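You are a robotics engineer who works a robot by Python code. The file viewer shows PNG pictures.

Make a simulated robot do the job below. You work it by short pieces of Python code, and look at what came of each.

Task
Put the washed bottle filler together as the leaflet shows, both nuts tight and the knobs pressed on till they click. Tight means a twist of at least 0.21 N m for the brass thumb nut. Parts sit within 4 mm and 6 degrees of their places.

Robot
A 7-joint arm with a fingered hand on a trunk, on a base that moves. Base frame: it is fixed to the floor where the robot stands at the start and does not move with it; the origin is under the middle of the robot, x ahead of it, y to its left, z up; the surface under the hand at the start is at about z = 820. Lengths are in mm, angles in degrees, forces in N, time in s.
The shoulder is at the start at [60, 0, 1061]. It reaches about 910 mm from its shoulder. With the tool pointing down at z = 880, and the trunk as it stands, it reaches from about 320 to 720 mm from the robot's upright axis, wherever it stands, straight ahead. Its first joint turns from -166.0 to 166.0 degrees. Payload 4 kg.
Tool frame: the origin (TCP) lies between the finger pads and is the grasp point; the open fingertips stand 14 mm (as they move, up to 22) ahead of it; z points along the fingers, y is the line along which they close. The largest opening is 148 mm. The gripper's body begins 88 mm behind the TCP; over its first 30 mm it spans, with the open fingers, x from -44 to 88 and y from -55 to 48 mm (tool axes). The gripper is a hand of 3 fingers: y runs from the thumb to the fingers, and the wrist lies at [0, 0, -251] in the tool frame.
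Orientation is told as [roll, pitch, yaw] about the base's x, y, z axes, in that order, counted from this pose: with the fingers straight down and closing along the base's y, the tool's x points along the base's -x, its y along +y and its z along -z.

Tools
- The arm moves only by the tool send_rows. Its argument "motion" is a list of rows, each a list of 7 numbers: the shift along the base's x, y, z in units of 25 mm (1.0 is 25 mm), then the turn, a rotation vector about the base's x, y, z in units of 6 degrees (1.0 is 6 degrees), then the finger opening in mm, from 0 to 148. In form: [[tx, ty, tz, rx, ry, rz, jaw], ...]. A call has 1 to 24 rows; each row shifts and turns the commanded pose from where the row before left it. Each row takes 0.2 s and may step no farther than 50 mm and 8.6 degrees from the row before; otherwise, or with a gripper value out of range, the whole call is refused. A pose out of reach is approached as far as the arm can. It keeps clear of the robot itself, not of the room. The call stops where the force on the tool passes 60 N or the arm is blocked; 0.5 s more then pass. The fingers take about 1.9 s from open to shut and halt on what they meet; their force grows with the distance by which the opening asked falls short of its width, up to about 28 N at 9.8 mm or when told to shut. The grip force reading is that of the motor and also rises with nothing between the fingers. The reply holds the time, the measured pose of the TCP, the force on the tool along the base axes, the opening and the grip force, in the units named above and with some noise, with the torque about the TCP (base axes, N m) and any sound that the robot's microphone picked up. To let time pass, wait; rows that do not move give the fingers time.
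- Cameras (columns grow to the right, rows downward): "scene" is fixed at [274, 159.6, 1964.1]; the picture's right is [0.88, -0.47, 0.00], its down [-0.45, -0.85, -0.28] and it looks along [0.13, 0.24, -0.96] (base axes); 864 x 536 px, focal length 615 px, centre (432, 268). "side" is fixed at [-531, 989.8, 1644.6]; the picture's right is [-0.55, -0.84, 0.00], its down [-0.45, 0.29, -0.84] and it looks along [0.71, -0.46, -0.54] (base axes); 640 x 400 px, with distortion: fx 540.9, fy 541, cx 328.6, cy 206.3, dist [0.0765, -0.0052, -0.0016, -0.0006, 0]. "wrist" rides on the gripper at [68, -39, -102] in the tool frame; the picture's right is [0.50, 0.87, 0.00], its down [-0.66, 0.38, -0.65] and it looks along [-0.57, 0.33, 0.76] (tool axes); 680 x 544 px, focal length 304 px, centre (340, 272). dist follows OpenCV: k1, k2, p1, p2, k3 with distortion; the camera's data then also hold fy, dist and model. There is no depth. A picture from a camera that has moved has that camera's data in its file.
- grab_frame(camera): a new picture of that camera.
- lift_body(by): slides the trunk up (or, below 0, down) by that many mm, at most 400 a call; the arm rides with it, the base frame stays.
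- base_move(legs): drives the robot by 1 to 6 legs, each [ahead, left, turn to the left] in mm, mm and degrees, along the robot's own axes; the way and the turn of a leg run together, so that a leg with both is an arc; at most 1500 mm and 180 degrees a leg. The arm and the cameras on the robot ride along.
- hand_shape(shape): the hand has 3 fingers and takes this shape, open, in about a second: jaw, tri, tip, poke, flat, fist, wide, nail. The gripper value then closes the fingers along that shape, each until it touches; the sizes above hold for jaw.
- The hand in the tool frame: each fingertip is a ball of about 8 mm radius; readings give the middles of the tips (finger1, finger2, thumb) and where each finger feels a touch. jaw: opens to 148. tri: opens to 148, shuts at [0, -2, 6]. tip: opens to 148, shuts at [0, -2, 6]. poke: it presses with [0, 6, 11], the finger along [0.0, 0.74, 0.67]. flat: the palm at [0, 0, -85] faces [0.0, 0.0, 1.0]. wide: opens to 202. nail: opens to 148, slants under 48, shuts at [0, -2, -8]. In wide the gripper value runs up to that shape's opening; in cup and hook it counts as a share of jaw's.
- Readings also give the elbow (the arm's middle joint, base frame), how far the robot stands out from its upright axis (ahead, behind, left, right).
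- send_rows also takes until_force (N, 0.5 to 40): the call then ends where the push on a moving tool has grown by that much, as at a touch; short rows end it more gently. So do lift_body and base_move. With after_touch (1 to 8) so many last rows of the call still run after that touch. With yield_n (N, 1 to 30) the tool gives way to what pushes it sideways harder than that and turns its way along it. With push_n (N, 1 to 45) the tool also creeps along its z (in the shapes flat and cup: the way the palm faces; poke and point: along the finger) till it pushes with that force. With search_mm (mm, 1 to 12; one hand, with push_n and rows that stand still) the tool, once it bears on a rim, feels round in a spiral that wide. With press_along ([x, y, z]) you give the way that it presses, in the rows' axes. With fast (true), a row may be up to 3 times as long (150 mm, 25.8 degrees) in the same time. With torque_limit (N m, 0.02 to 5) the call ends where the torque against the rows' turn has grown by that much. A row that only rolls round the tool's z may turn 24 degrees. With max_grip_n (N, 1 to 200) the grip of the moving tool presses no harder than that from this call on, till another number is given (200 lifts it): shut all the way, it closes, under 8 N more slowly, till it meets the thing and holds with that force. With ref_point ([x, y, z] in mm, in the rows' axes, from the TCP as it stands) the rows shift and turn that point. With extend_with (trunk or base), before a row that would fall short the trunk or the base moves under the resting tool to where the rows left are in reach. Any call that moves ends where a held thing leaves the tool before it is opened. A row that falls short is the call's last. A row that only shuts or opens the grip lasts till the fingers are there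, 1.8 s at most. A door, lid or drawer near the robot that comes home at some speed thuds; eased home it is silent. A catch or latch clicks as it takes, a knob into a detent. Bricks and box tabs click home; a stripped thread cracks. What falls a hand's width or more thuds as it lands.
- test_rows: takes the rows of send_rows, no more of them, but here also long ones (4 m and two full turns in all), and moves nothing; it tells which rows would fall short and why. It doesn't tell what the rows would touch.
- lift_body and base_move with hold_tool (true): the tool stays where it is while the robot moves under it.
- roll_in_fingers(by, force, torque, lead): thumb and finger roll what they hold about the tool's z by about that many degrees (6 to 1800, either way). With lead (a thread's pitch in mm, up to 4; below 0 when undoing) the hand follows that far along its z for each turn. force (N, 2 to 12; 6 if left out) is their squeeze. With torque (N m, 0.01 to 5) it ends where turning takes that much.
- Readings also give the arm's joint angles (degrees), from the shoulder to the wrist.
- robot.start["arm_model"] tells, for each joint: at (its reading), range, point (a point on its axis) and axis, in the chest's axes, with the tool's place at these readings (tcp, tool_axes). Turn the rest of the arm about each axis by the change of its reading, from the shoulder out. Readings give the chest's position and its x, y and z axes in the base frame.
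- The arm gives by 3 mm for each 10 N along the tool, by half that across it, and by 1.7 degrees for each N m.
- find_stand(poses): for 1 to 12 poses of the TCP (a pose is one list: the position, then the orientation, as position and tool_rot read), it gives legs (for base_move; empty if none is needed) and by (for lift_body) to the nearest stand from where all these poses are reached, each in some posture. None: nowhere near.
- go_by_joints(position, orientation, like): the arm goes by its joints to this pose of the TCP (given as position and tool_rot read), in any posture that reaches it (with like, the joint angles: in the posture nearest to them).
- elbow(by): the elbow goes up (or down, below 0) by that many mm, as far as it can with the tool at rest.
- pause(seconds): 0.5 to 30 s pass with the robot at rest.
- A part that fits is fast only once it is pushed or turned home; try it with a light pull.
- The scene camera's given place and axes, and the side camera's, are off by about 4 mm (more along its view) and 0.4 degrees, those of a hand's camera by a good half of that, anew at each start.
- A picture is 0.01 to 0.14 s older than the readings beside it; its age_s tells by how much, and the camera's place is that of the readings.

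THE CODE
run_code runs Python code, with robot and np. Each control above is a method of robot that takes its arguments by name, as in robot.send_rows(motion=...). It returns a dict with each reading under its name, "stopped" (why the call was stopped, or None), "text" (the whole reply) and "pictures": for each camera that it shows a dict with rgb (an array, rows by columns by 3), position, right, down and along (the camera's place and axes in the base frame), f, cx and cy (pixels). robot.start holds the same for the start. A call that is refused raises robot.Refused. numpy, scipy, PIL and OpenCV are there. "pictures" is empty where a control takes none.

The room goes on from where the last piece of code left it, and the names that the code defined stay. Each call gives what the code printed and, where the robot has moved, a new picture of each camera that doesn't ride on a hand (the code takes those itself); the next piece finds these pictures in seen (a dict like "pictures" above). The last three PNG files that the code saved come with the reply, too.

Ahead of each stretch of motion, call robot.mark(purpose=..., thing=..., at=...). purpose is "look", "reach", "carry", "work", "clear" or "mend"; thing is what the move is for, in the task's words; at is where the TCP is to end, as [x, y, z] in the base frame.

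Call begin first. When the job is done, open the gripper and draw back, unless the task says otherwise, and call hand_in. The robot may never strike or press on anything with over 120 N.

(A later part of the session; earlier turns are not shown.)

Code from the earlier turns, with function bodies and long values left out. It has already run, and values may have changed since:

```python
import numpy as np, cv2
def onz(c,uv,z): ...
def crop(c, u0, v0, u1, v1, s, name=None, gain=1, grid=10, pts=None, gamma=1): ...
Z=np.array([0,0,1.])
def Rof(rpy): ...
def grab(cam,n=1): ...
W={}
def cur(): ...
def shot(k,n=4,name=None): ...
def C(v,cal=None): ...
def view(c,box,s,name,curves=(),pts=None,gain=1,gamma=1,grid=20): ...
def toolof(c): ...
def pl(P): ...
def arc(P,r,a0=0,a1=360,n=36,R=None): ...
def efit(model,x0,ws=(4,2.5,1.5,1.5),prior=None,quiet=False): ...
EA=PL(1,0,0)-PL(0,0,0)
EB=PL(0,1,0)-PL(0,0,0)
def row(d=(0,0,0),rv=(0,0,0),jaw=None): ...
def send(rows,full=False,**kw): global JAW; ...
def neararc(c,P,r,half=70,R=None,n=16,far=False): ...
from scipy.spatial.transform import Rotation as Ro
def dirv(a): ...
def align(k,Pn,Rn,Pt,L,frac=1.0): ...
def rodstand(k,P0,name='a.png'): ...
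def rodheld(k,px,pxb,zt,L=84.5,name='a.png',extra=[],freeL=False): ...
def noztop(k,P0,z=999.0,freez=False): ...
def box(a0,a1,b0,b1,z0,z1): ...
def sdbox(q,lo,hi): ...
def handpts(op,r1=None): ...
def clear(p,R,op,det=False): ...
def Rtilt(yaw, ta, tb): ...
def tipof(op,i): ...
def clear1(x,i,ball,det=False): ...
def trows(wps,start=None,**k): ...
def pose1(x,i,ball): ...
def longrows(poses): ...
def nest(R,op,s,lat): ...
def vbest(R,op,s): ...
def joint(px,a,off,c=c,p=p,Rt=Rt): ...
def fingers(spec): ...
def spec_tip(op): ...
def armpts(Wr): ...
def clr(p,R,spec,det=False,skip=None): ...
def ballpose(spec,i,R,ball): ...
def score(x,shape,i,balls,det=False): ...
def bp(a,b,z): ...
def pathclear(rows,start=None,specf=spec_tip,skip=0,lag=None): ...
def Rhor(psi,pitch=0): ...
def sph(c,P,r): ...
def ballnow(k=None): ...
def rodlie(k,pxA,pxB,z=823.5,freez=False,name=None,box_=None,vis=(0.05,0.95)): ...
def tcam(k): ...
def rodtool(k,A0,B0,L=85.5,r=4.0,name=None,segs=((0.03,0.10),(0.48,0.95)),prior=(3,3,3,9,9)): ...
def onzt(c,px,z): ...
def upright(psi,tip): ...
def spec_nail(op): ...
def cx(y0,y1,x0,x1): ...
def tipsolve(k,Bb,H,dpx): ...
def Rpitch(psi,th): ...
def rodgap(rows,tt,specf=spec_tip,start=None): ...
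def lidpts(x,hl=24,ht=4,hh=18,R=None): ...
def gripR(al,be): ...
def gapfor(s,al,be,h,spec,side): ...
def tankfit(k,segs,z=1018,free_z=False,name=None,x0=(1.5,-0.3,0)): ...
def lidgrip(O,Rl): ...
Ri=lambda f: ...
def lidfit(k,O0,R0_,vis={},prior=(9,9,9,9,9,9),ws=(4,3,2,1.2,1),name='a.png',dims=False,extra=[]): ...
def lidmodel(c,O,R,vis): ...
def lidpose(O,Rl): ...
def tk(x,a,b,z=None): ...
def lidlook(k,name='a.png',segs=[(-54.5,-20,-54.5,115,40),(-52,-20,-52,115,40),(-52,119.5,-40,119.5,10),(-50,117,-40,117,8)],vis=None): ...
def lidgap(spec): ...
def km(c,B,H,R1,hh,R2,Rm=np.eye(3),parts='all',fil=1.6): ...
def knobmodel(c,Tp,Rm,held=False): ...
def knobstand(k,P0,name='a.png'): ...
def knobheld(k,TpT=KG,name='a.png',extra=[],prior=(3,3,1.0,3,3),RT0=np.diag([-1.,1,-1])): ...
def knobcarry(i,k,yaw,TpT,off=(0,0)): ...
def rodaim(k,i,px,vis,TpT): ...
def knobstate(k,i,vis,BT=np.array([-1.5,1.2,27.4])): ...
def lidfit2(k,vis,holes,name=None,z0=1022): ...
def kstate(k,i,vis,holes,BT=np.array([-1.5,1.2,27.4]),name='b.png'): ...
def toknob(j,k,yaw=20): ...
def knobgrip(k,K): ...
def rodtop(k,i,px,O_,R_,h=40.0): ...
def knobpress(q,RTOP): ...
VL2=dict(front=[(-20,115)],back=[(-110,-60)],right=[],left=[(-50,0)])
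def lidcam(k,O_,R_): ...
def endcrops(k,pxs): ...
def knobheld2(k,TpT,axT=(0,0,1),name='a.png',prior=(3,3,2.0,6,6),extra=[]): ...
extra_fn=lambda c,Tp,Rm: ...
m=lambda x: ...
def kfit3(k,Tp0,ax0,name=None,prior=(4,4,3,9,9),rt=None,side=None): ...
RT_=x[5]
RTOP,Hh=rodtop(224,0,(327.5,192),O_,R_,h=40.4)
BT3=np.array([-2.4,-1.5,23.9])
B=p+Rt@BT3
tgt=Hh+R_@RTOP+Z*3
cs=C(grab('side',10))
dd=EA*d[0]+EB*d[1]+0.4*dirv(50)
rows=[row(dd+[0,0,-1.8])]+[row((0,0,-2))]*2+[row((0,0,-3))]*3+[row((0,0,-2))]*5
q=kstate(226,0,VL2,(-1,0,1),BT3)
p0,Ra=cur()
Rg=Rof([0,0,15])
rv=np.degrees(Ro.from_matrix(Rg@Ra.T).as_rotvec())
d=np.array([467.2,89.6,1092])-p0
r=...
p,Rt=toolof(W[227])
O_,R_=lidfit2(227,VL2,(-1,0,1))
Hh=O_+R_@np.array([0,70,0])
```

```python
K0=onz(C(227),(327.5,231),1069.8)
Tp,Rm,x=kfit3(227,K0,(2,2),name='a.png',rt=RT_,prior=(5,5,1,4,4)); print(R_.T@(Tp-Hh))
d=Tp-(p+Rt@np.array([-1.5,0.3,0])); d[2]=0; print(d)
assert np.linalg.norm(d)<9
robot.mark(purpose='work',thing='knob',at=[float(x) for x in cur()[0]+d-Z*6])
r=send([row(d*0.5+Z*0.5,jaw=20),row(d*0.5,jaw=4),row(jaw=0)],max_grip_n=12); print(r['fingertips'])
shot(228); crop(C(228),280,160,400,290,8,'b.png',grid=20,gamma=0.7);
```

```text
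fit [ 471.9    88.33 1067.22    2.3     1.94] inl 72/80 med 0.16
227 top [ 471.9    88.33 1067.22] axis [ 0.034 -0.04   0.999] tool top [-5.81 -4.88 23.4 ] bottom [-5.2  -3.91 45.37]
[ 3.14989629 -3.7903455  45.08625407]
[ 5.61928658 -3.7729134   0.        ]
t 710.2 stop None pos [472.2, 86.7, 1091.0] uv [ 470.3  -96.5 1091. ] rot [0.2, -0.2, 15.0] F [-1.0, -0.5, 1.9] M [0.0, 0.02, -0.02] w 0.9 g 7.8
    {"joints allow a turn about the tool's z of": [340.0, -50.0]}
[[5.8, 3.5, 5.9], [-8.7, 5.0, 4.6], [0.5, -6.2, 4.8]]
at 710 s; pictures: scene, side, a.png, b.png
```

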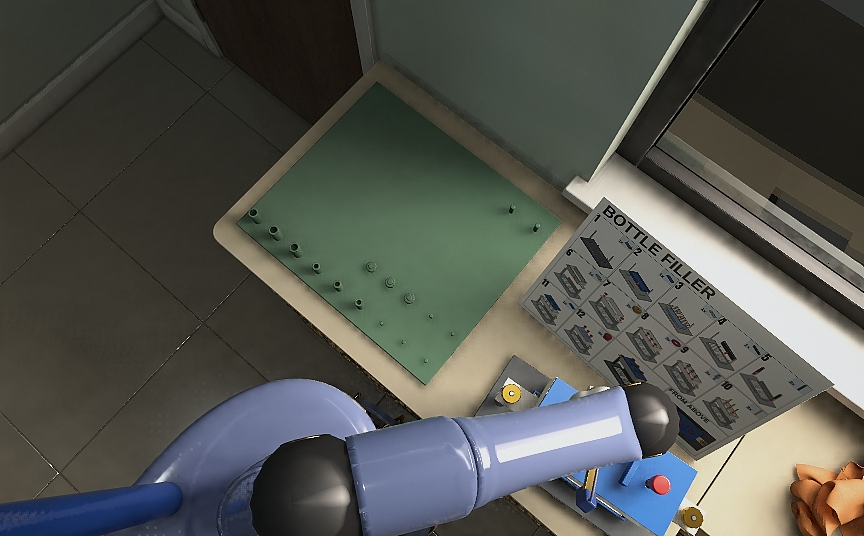

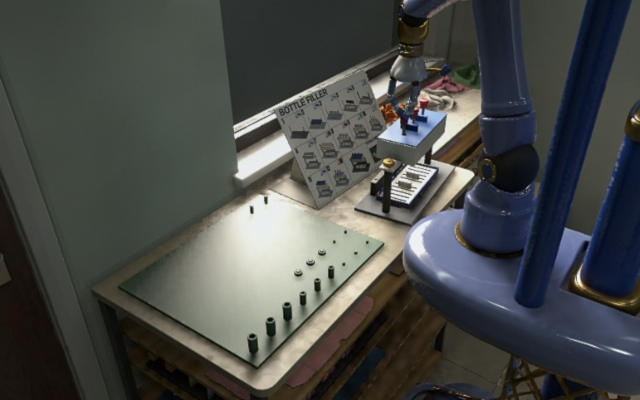

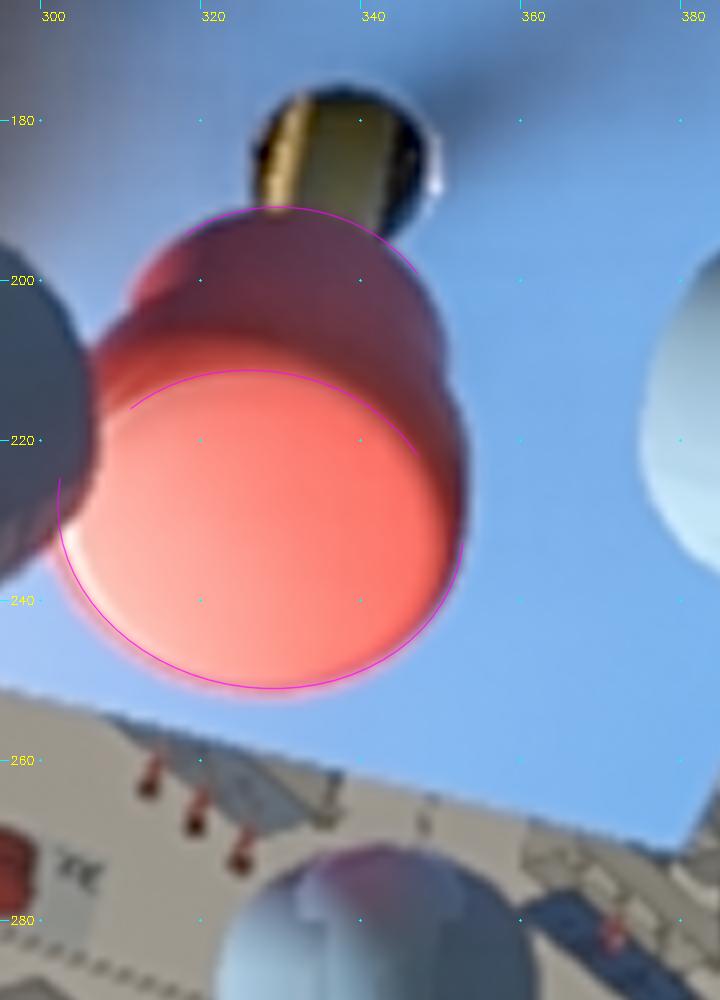

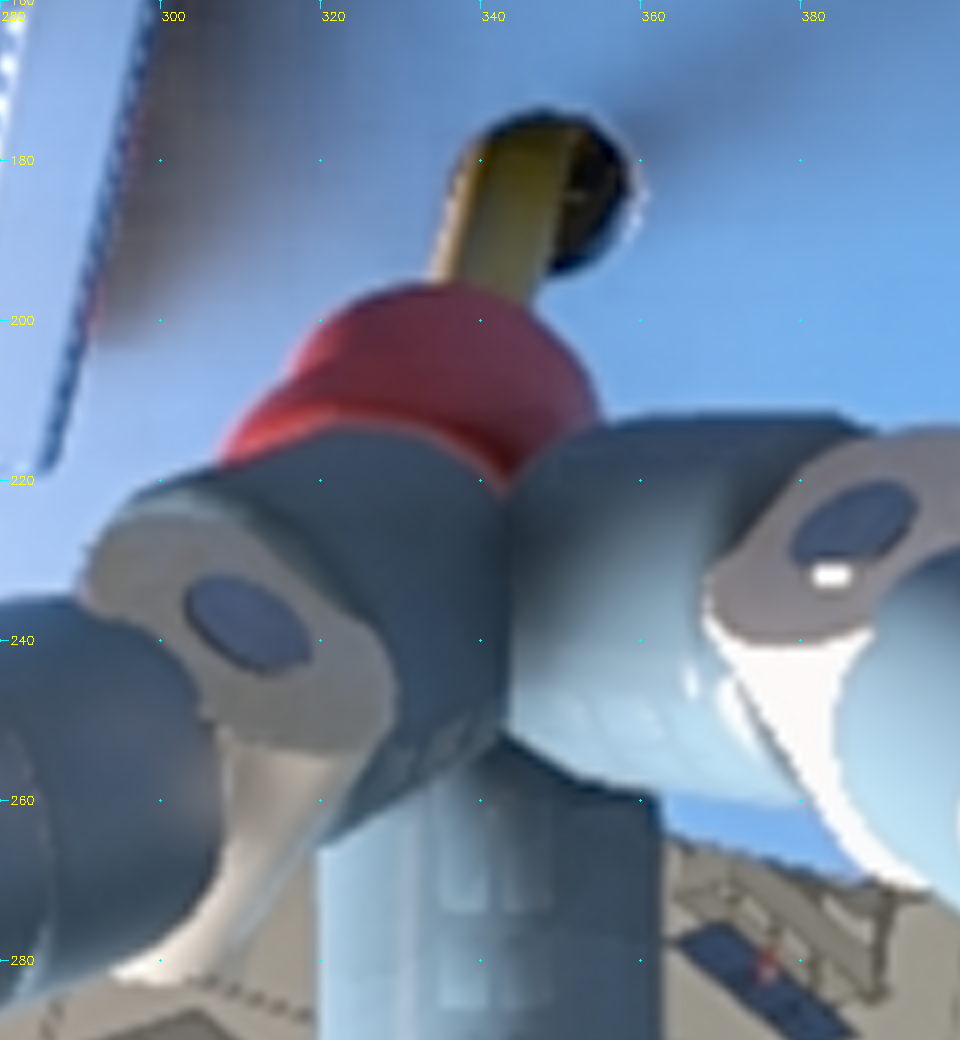

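```python
p,Rt=toolof(W[228]); c=C(228)
O_,R_=lidfit2(228,VL2,(-1,0,1)); Hh=O_+R_@np.array([0,70,0]); print(pl(O_),Hh,p)
Bt=Hh-Z*46+R_@np.array([0.3,1.2,0])
def m(x):
    B=np.array([x[0],x[1],Hh[2]+25.6]); ax=(B-Bt)/np.linalg.norm(B-Bt); Rm=Ro.from_rotvec(np.cross(Z,ax)).as_matrix()
    return [neararc(c,B+ax*0.4,10.95,62,Rm,26)]
x=efit(m,onz(c,(335.5,211),Hh[2]+25.6)[:2],ws=(4,3,2,1)); B=np.r_[x,Hh[2]+25.6]; ax=(B-Bt)/np.linalg.norm(B-Bt); Tp=B+22*ax
view(c,(295,165,385,290),8,'a.png',[q[1][0] for q in m(x)]+[arc(Tp,11.2)[0]],gamma=0.7)
print('top rel hole',R_.T@(Tp-Hh),'tool',Rt.T@(Tp-p),np.degrees(np.arccos(ax[2])))
```

```text
fit [ 4.99230e+02  2.63200e+01  1.02182e+03 -1.50000e-01  1.60000e-01  2.70000e-01  3.70000e-01  6.87000e+00] inl 124/126 med 0.09
[-4.40000e-01 -2.08000e+00  1.02182e+03] [ 467.15507226   88.53808606 1021.75439098] [ 469.8243118    86.08739333 1091.13368138]
fit [475.16  86.62] inl 26/26 med 0.12
top rel hole [ 7.87325139 -7.42215781 47.45599202] tool [-7.41955918 -2.51139992 21.96128674] 7.052212536576576
at 710 s; pictures: a.png
```

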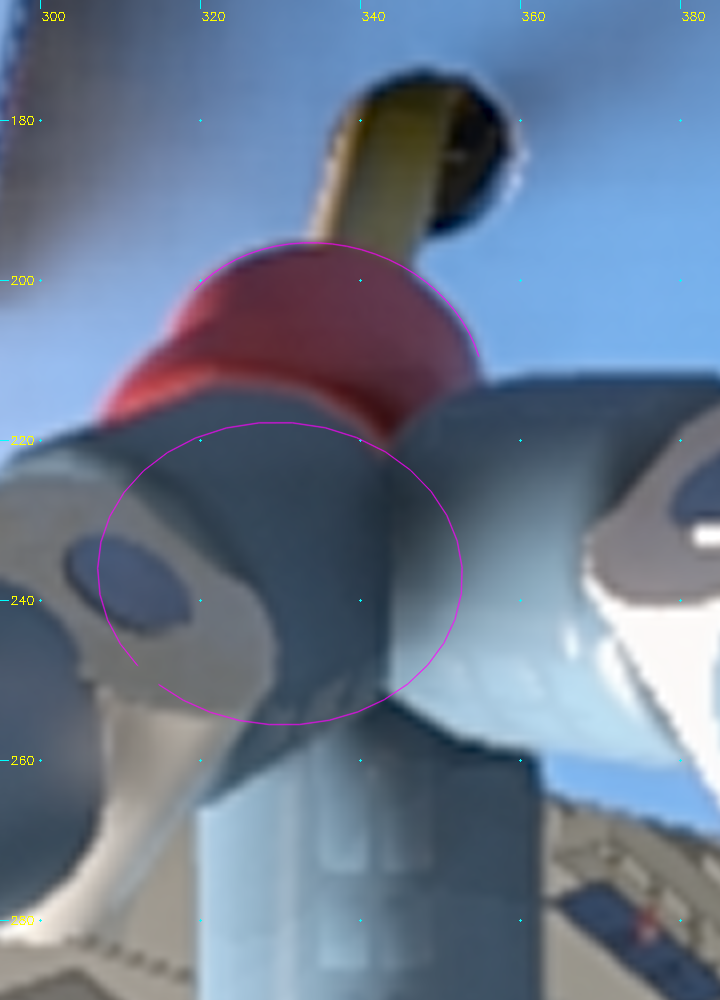

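```python
robot.mark(purpose='work',thing='knob',at=[467,90,1084])
d=np.array([5.2,-2.4,0])
r=send([row(d+[0,0,-1.5])]+[row((0,0,-2))]*6,until_force=3); print(r.get('heard'),r.get('touch'))
shot(229); crop(C(229),280,160,400,290,8,'b.png',grid=20,gamma=0.7);
```

```text
t 711.2 stop stopped in row 2: the force on the tool changed by as much as was asked; the commanded pose now lies on the row's line, as far along as the tool got pos [473.4, 87.0, 1090.5] uv [ 471.5  -96.7 1090.5] rot [0.2, -0.2, 15.0] F [-1.3, 0.5, 2.1] M [-0.02, 0.01, 0.01] w 1.2 g 7.6
    {"joints allow a turn about the tool's z of": [340.0, -50.0], 'stopped in row 2': "the force on the tool changed by as much as was asked; the commanded pose now lies on the row's line, as far along as the tool got"}
None None
at 711 s; pictures: scene, side, b.png
```

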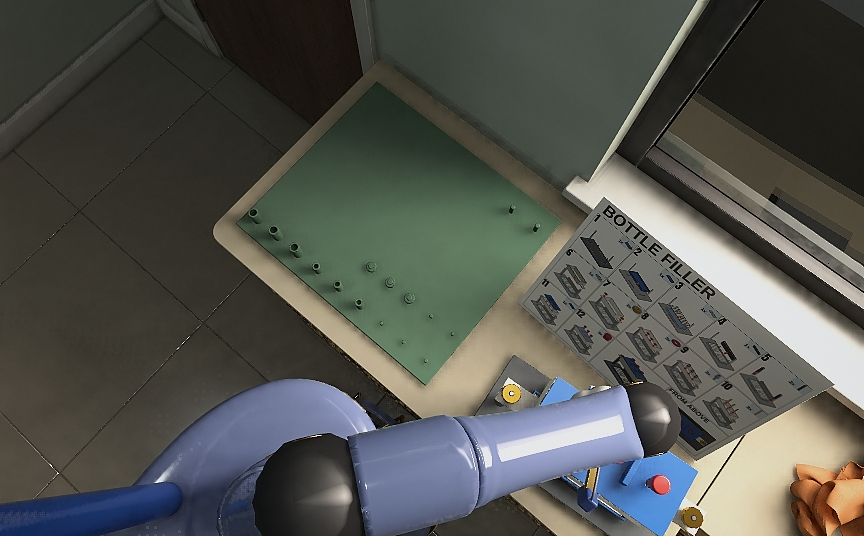

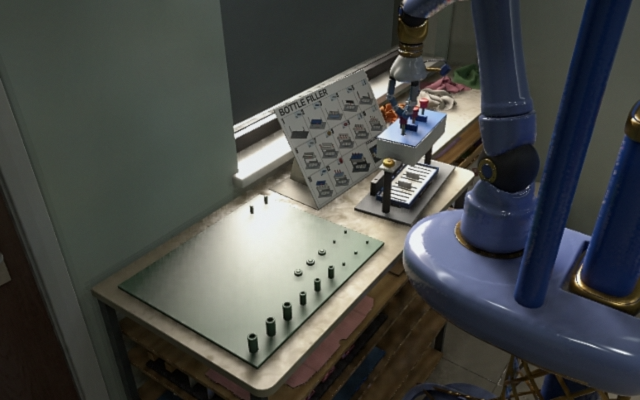

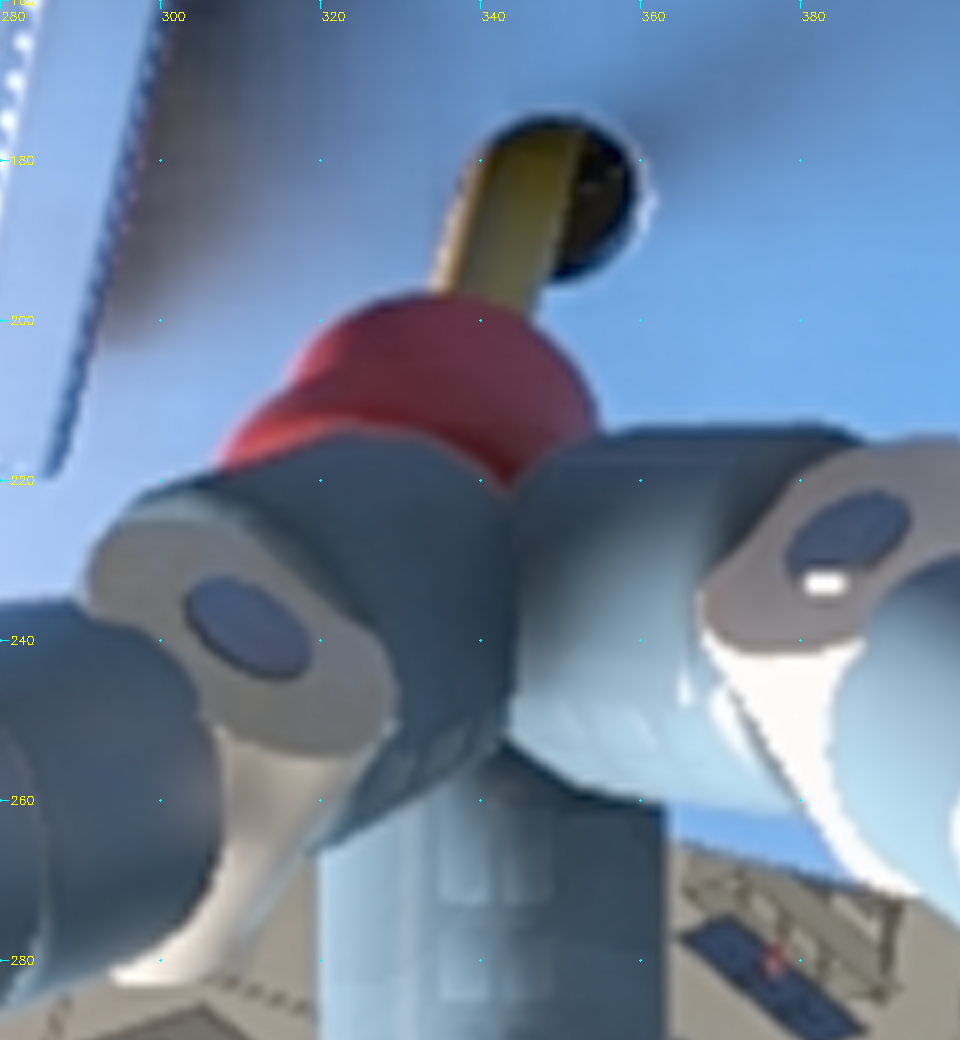

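```python
d=np.array([5.0,-2.2,0])
r=send([row((0,0,4)),row(d+[0,0,0.5]),row((0,0,-1.5))])
r=send([row((0,0,-1.5))]*5,until_force=2.5)
shot(230); crop(C(230),280,160,400,290,8,'a.png',grid=20,gamma=0.7)
p,Rt=toolof(W[230]); O_,R_=lidfit2(230,VL2,(-1,0,1)); Hh=O_+R_@np.array([0,70,0]); print(pl(O_),Hh,p)
```

```text
t 712.3 stop None pos [477.8, 84.7, 1093.9] uv [ 474.7 -100.5 1093.9] rot [0.2, -0.2, 15.0] F [-0.7, 0.3, -0.1] M [0.0, 0.04, 0.0] w 0.0 g 11.9
    {"joints allow a turn about the tool's z of": [340.0, -50.0]}
t 713.8 stop stopped in row 5: the force on the tool changed by as much as was asked; the commanded pose now lies on the row's line, as far along as the tool got pos [477.9, 85.0, 1089.5] uv [ 474.9 -100.2 1089.5] rot [0.2, -0.2, 15.0] F [1.0, 0.0, 1.0] M [-0.04, -0.01, 0.02] w 0.0 g 12.2
    {"joints allow a turn about the tool's z of": [340.0, -50.0], 'stopped in row 5': "the force on the tool changed by as much as was asked; the commanded pose now lies on the row's line, as far along as the tool got"}
fit [ 5.00370e+02  2.75400e+01  1.02151e+03  2.00000e-01 -1.00000e-02  9.00000e-02  1.60000e-01  6.84000e+00] inl 118/126 med 0.08
[   1.13   -1.51 1021.51] [ 468.4953675    89.860459   1021.72402522] [ 476.76548159   84.3210925  1089.78555316]
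at 714 s; pictures: scene, side, a.png
```

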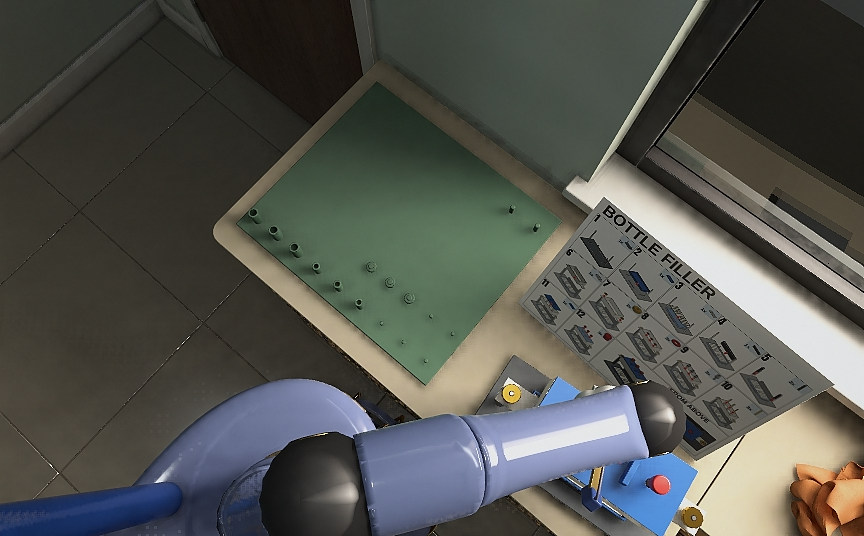

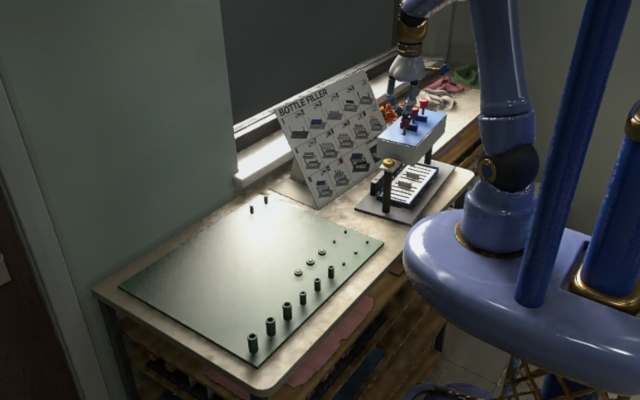

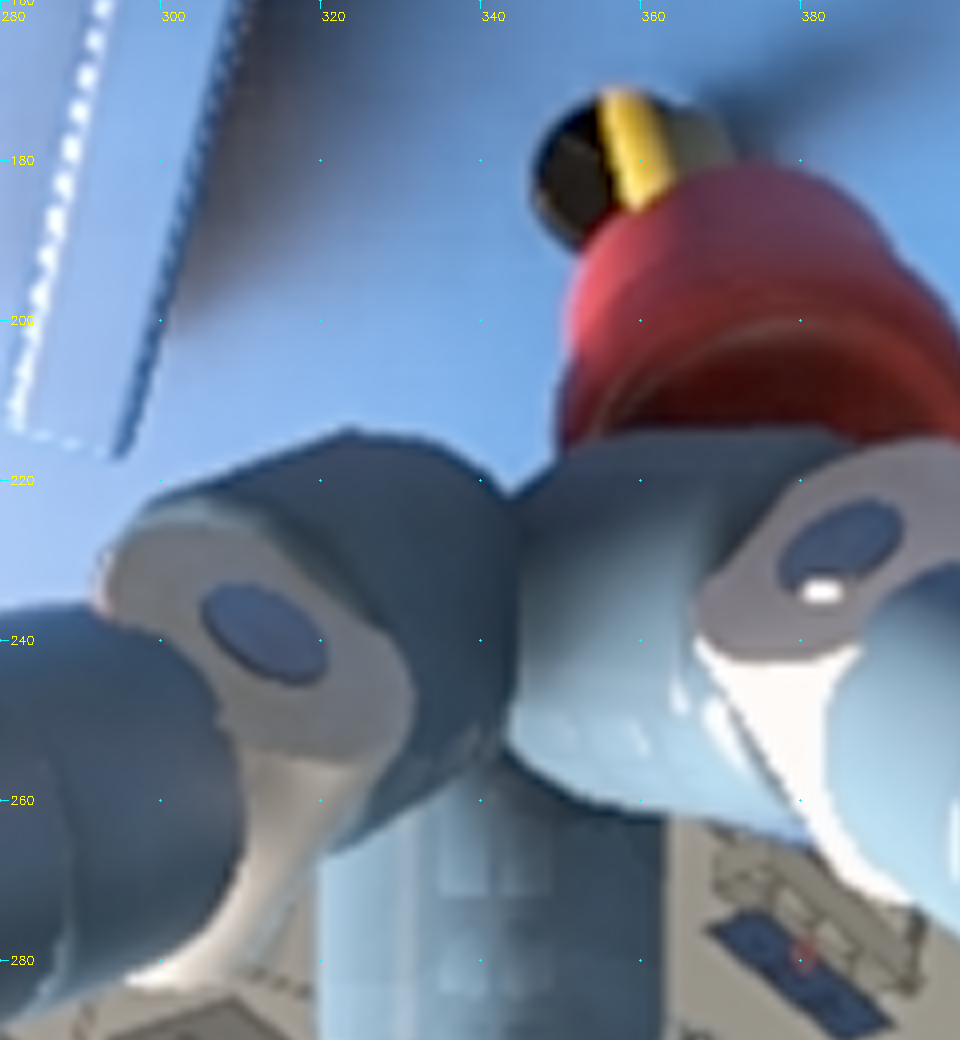

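```python
robot.mark(purpose='mend',thing='knob',at=[467.5,90.3,1096])
p0,_=cur(); d=np.array([467.5,90.3,p0[2]])-p0
r=send([row((0,0,5)),row(d*0.5+Z*2),row(d*0.5)])
shot(231); crop(C(231),280,160,400,290,8,'a.png',grid=20,gamma=0.7)
p,Rt=toolof(W[231]); O_,R_=lidfit2(231,VL2,(-1,0,1)); Hh=O_+R_@np.array([0,70,0]); print(pl(O_),Hh,p)
cs=C(grab('side',10)); crop(cs,392,100,418,140,26,'b.png',grid=5,gamma=0.7);
```

```text
t 714.7 stop None pos [467.9, 90.5, 1097.8] uv [ 467.7  -91.4 1097.8] rot [0.2, -0.2, 15.0] F [0.7, -0.1, -0.7] M [0.03, -0.01, -0.01] w 0.0 g 12.5
    {"joints allow a turn about the tool's z of": [340.0, -50.0]}
fit [ 4.99690e+02  2.65600e+01  1.02273e+03 -7.00000e-02 -6.00000e-02  5.00000e-02  1.40000e-01  6.85000e+00] inl 119/126 med 0.09
[ 7.00000e-02 -2.08000e+00  1.02273e+03] [ 467.85783689   88.90015978 1022.61802578] [ 465.51250251   88.68670571 1097.52688226]
at 715 s; pictures: scene, side, a.png, b.png
```

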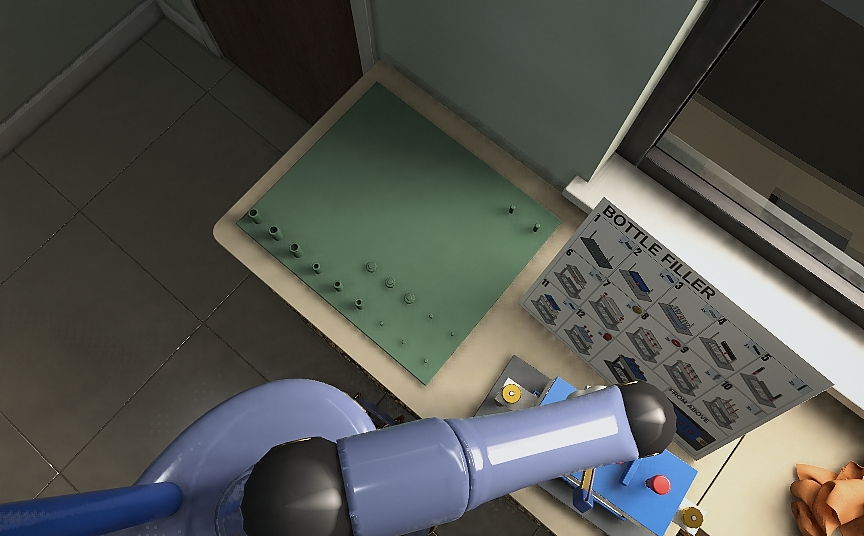

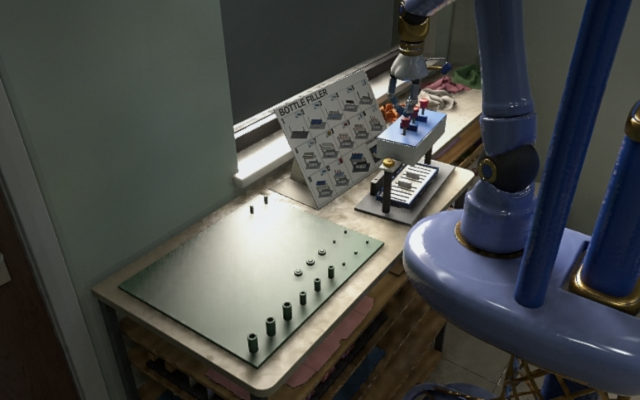

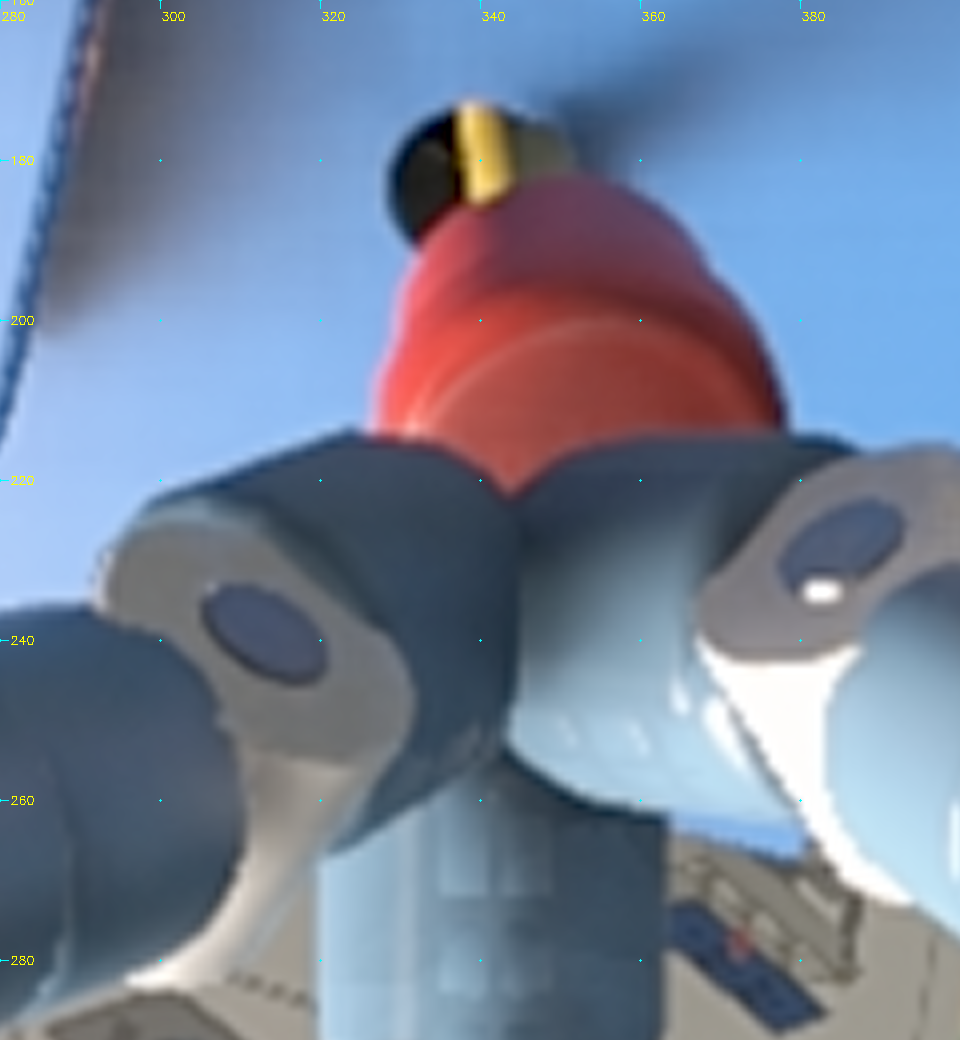

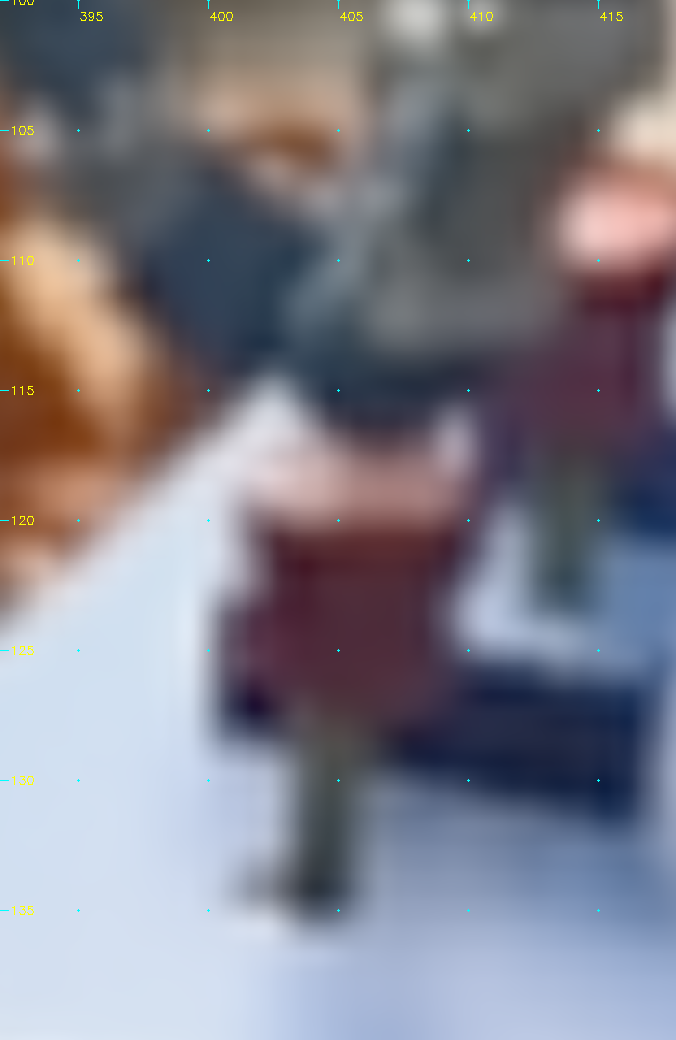

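```python
c=C(231); zt=Hh[2]+47.4
def m(x):
    Tp=np.array([x[0],x[1],zt]); Rm=Ro.from_rotvec(np.radians([x[2],x[3],0])).as_matrix(); ax=Rm[:,2]; B=Tp-22*ax
    return [neararc(c,B+ax*0.4,10.95,70,Rm,26),neararc(c,Tp,RT_,55,Rm,22),neararc(c,Tp-ax*7.7,12.95,85,Rm,24)]
K0=onz(c,(353,218),zt)
x=efit(m,[*K0[:2],-1,-3],ws=(3,2,1.2,1),prior=[6,6,3,3]); Tp=np.array([x[0],x[1],zt])
view(c,(295,165,395,290),8,'a.png',[q[1][0] for q in m(x)]+[arc(Tp,11.2)[0]],gamma=0.7)
print('top rel hole',R_.T@(Tp-Hh),'tool',Rt.T@(Tp-p))
```

```text
fit [460.74  92.2   -1.36  -4.35] inl 62/72 med 0.12
top rel hole [-4.8163342   6.09459568 47.41218421] tool [ 3.82075178  4.630476   27.49139265]
at 715 s; pictures: a.png
```

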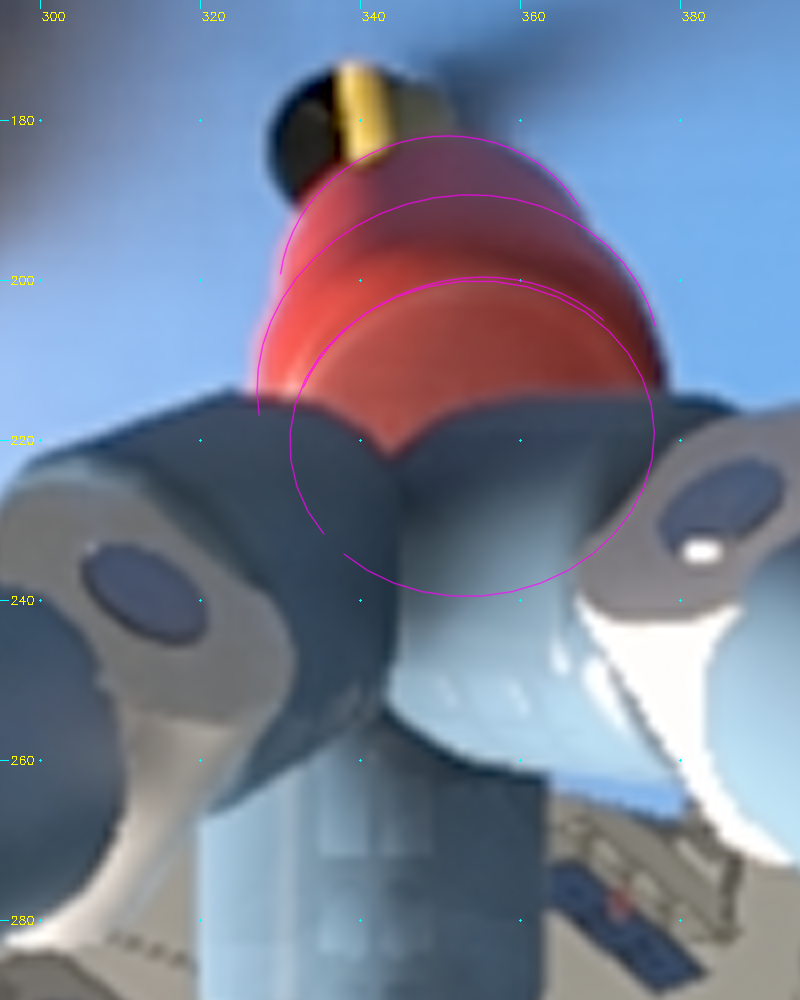

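```python
d=Tp-(p+Rt@np.array([-1.5,0.3,0])); d[2]=0; print(d)
robot.mark(purpose='work',thing='knob',at=[float(x) for x in cur()[0]+d-Z*8])
r=send([row(d+[0,0,-2])]+[row((0,0,-2))]*5,until_force=3)
shot(232); crop(C(232),280,160,400,290,8,'a.png',grid=20,gamma=0.7)
p,Rt=toolof(W[232]); O_,R_=lidfit2(232,VL2,(-1,0,1)); Hh=O_+R_@np.array([0,70,0]); print(pl(O_),Hh,p,R_.T@(p+Rt@np.array([-1.5,0.3,21])-Hh))
```

```text
[-6.13930107  2.83177034  0.        ]
t 716.4 stop stopped in row 6: the force on the tool changed by as much as was asked; the commanded pose now lies on the row's line, as far along as the tool got pos [462.7, 92.2, 1090.9] uv [ 463.5  -87.8 1090.9] rot [0.2, -0.2, 15.0] F [-0.1, 0.5, 0.8] M [-0.03, -0.04, 0.04] w 0.0 g 11.8
    {"joints allow a turn about the tool's z of": [340.0, -50.0], 'stopped in row 6': "the force on the tool changed by as much as was asked; the commanded pose now lies on the row's line, as far along as the tool got"}
fit [ 5.00230e+02  2.61500e+01  1.02299e+03  1.30000e-01 -6.00000e-02  0.00000e+00  1.40000e-01  6.85000e+00] inl 119/126 med 0.08
[ 3.70000e-01 -2.69000e+00  1.02299e+03] [ 468.45214425   88.51904887 1023.09871268] [ 460.99793827   90.65847067 1091.813132  ] [-3.94613858  5.37612421 47.72180322]
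at 716 s; pictures: scene, side, a.png
```

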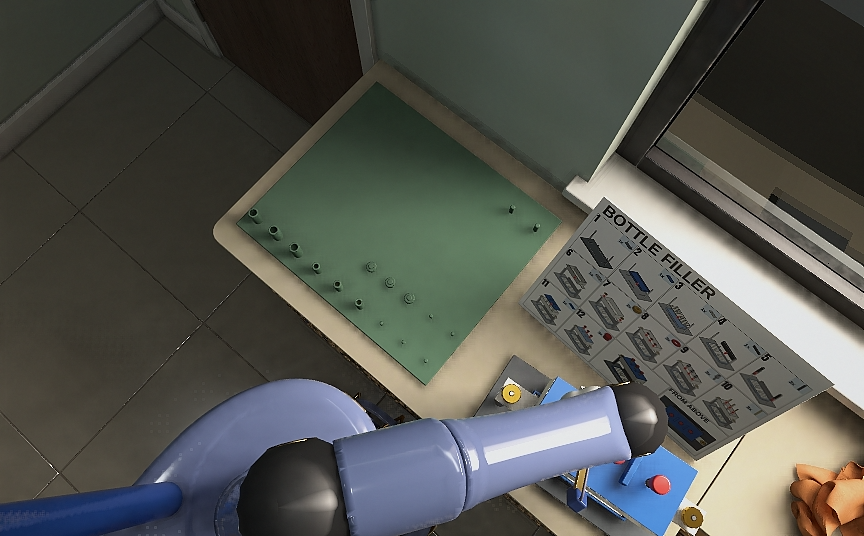

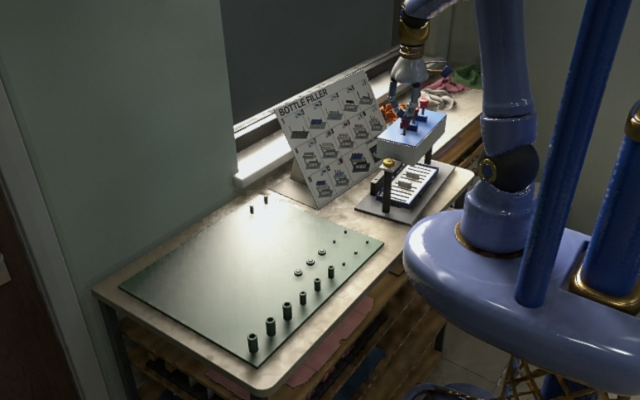

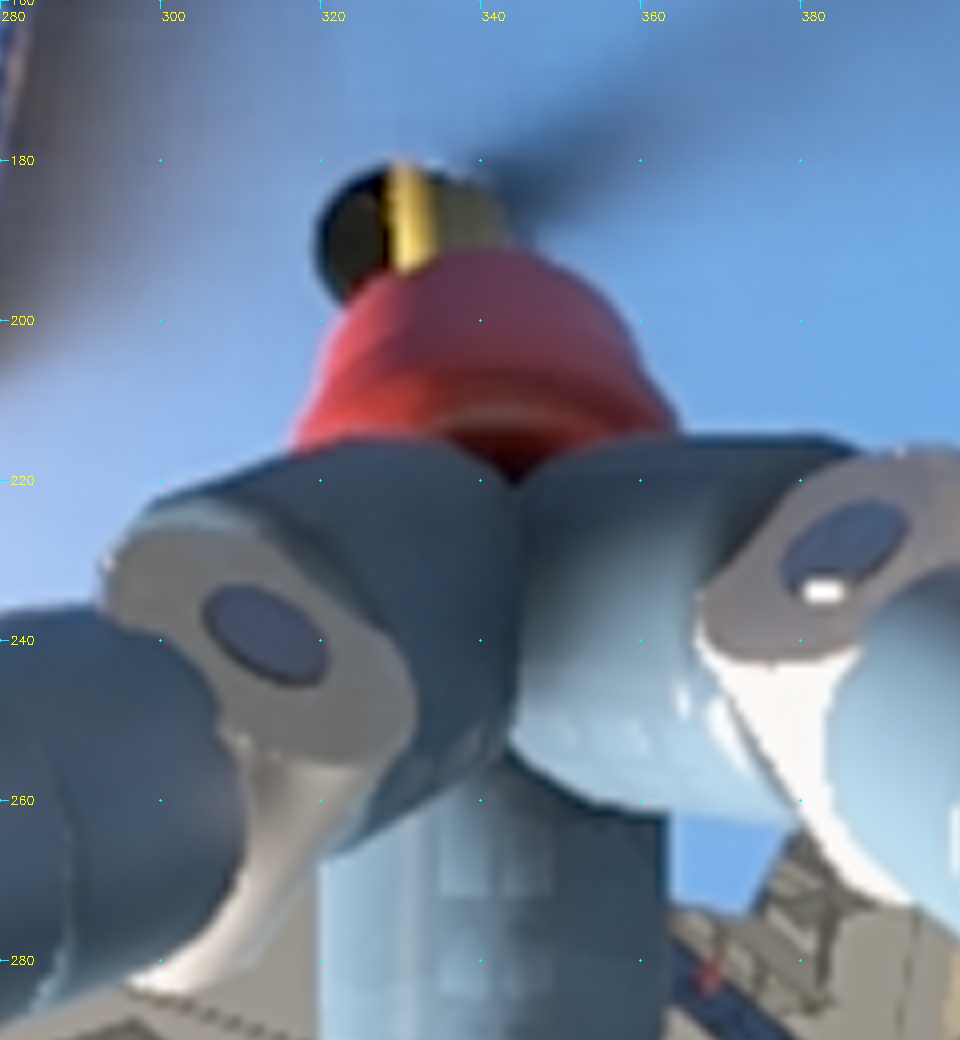

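```python
dd=EA*4.3-EB*3.8
rows=[row((0,0,-1.5)),row(dd*0.5+[0,0,-0.5]),row(dd*0.5+[0,0,-0.5])]+[row((0,0,-2))]*8
r=send(rows,until_force=30); print('heard',r.get('heard'),r['fingertips'])
shot(233); crop(C(233),280,160,400,290,8,'a.png',grid=20,gamma=0.7);
```

```text
t 718.9 stop stopped in row 10: the force on the tool changed by as much as was asked; the commanded pose now lies on the row's line, as far along as the tool got pos [467.8, 90.5, 1089.9] uv [ 467.6  -91.3 1089.9] rot [0.2, -0.2, 15.0] F [-0.2, 0.1, 6.3] M [-0.01, 0.01, -0.02] w 0.0 g 12.4
    {"joints allow a turn about the tool's z of": [340.0, -50.0], 'stopped in row 10': "the force on the tool changed by as much as was asked; the commanded pose now lies on the row's line, as far along as the tool got"}
heard None [[4.1, 5.0, 6.7], [-6.9, 3.7, 4.0], [-0.4, -4.7, 5.5]]
at 719 s; pictures: scene, side, a.png
```

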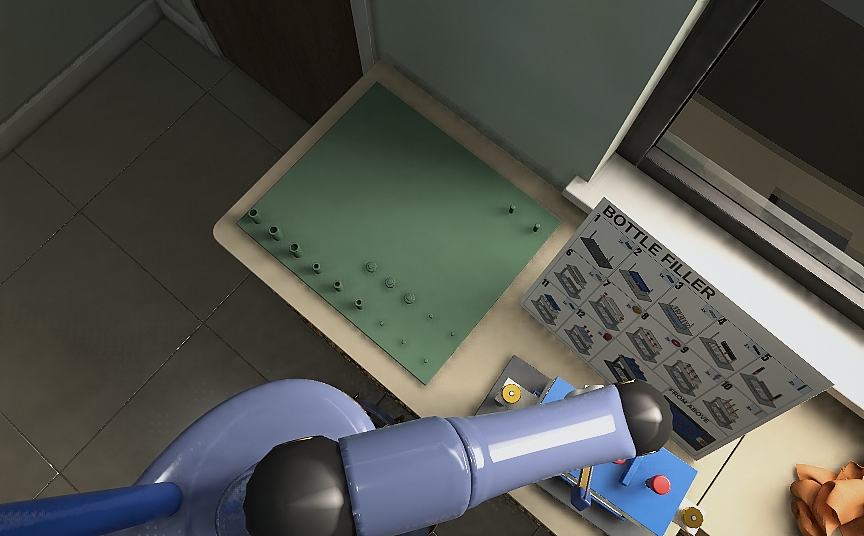

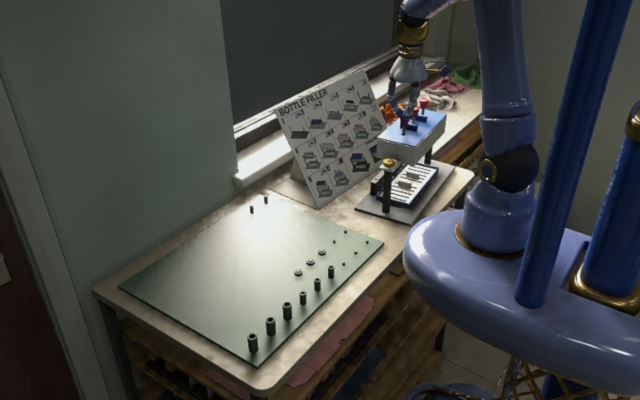

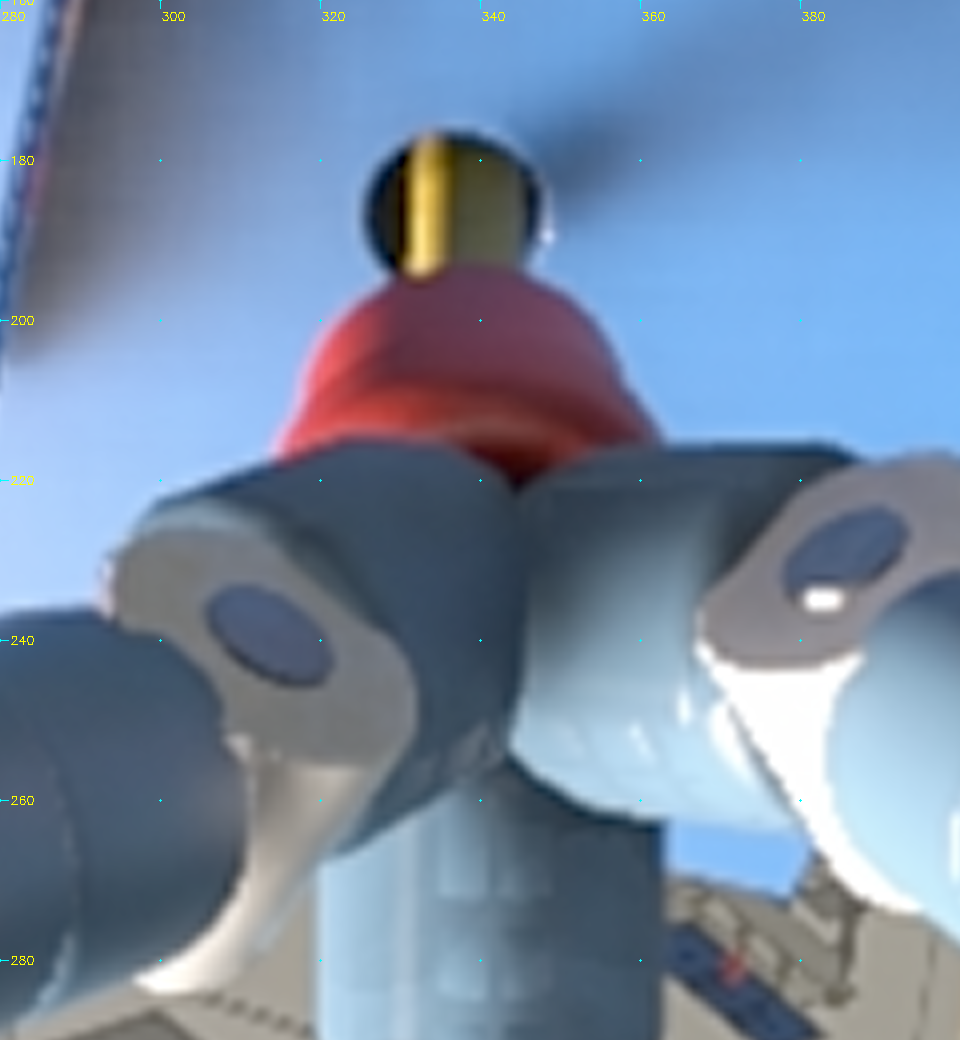

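```python
robot.mark(purpose='mend',thing='knob',at=[467.5,90.5,1076.5])
r=send([row((0,0,3)),row((0,0,4),jaw=20),row(jaw=42),row(jaw=42)],max_grip_n=8)
r=send([row((0,0,-6)),row((0,0,-9)),row((0,0,-5))])
shot(234,name='w.png'); p,Rt=toolof(W[234])
O_,R_=lidfit2(234,VL2,(-1,0,1)); Hh=O_+R_@np.array([0,70,0]); print(pl(O_),Hh,p)
crop(C(234),280,160,400,290,8,'a.png',grid=20,gamma=0.7);
```

```text
t 720.3 stop None pos [467.3, 90.9, 1096.7] uv [ 467.3  -90.8 1096.7] rot [0.2, -0.2, 15.0] F [0.2, -0.5, 0.2] M [0.03, -0.01, 0.01] w 41.0 g 0.1
    {'mean force': [-0.34, 0.13, 0.03], "joints allow a turn about the tool's z of": [340.0, -50.0]}
t 721.2 stop None pos [468.0, 91.7, 1075.8] uv [ 468.3  -90.3 1075.8] rot [0.2, -0.1, 15.0] F [0.7, -0.5, 0.9] M [0.01, 0.02, -0.02] w 41.2 g 0.0
    {"joints allow a turn about the tool's z of": [340.0, -50.0]}
fit [ 5.00120e+02  2.71800e+01  1.02113e+03 -5.00000e-02 -5.00000e-02 -0.00000e+00  2.60000e-01  6.86000e+00] inl 120/126 med 0.08
[ 7.40000e-01 -1.72000e+00  1.02113e+03] [ 468.34131778   89.54892949 1021.04936032] [ 465.90062829   90.69591903 1076.68042974]
at 721 s; pictures: scene, side, w.png, a.png
```

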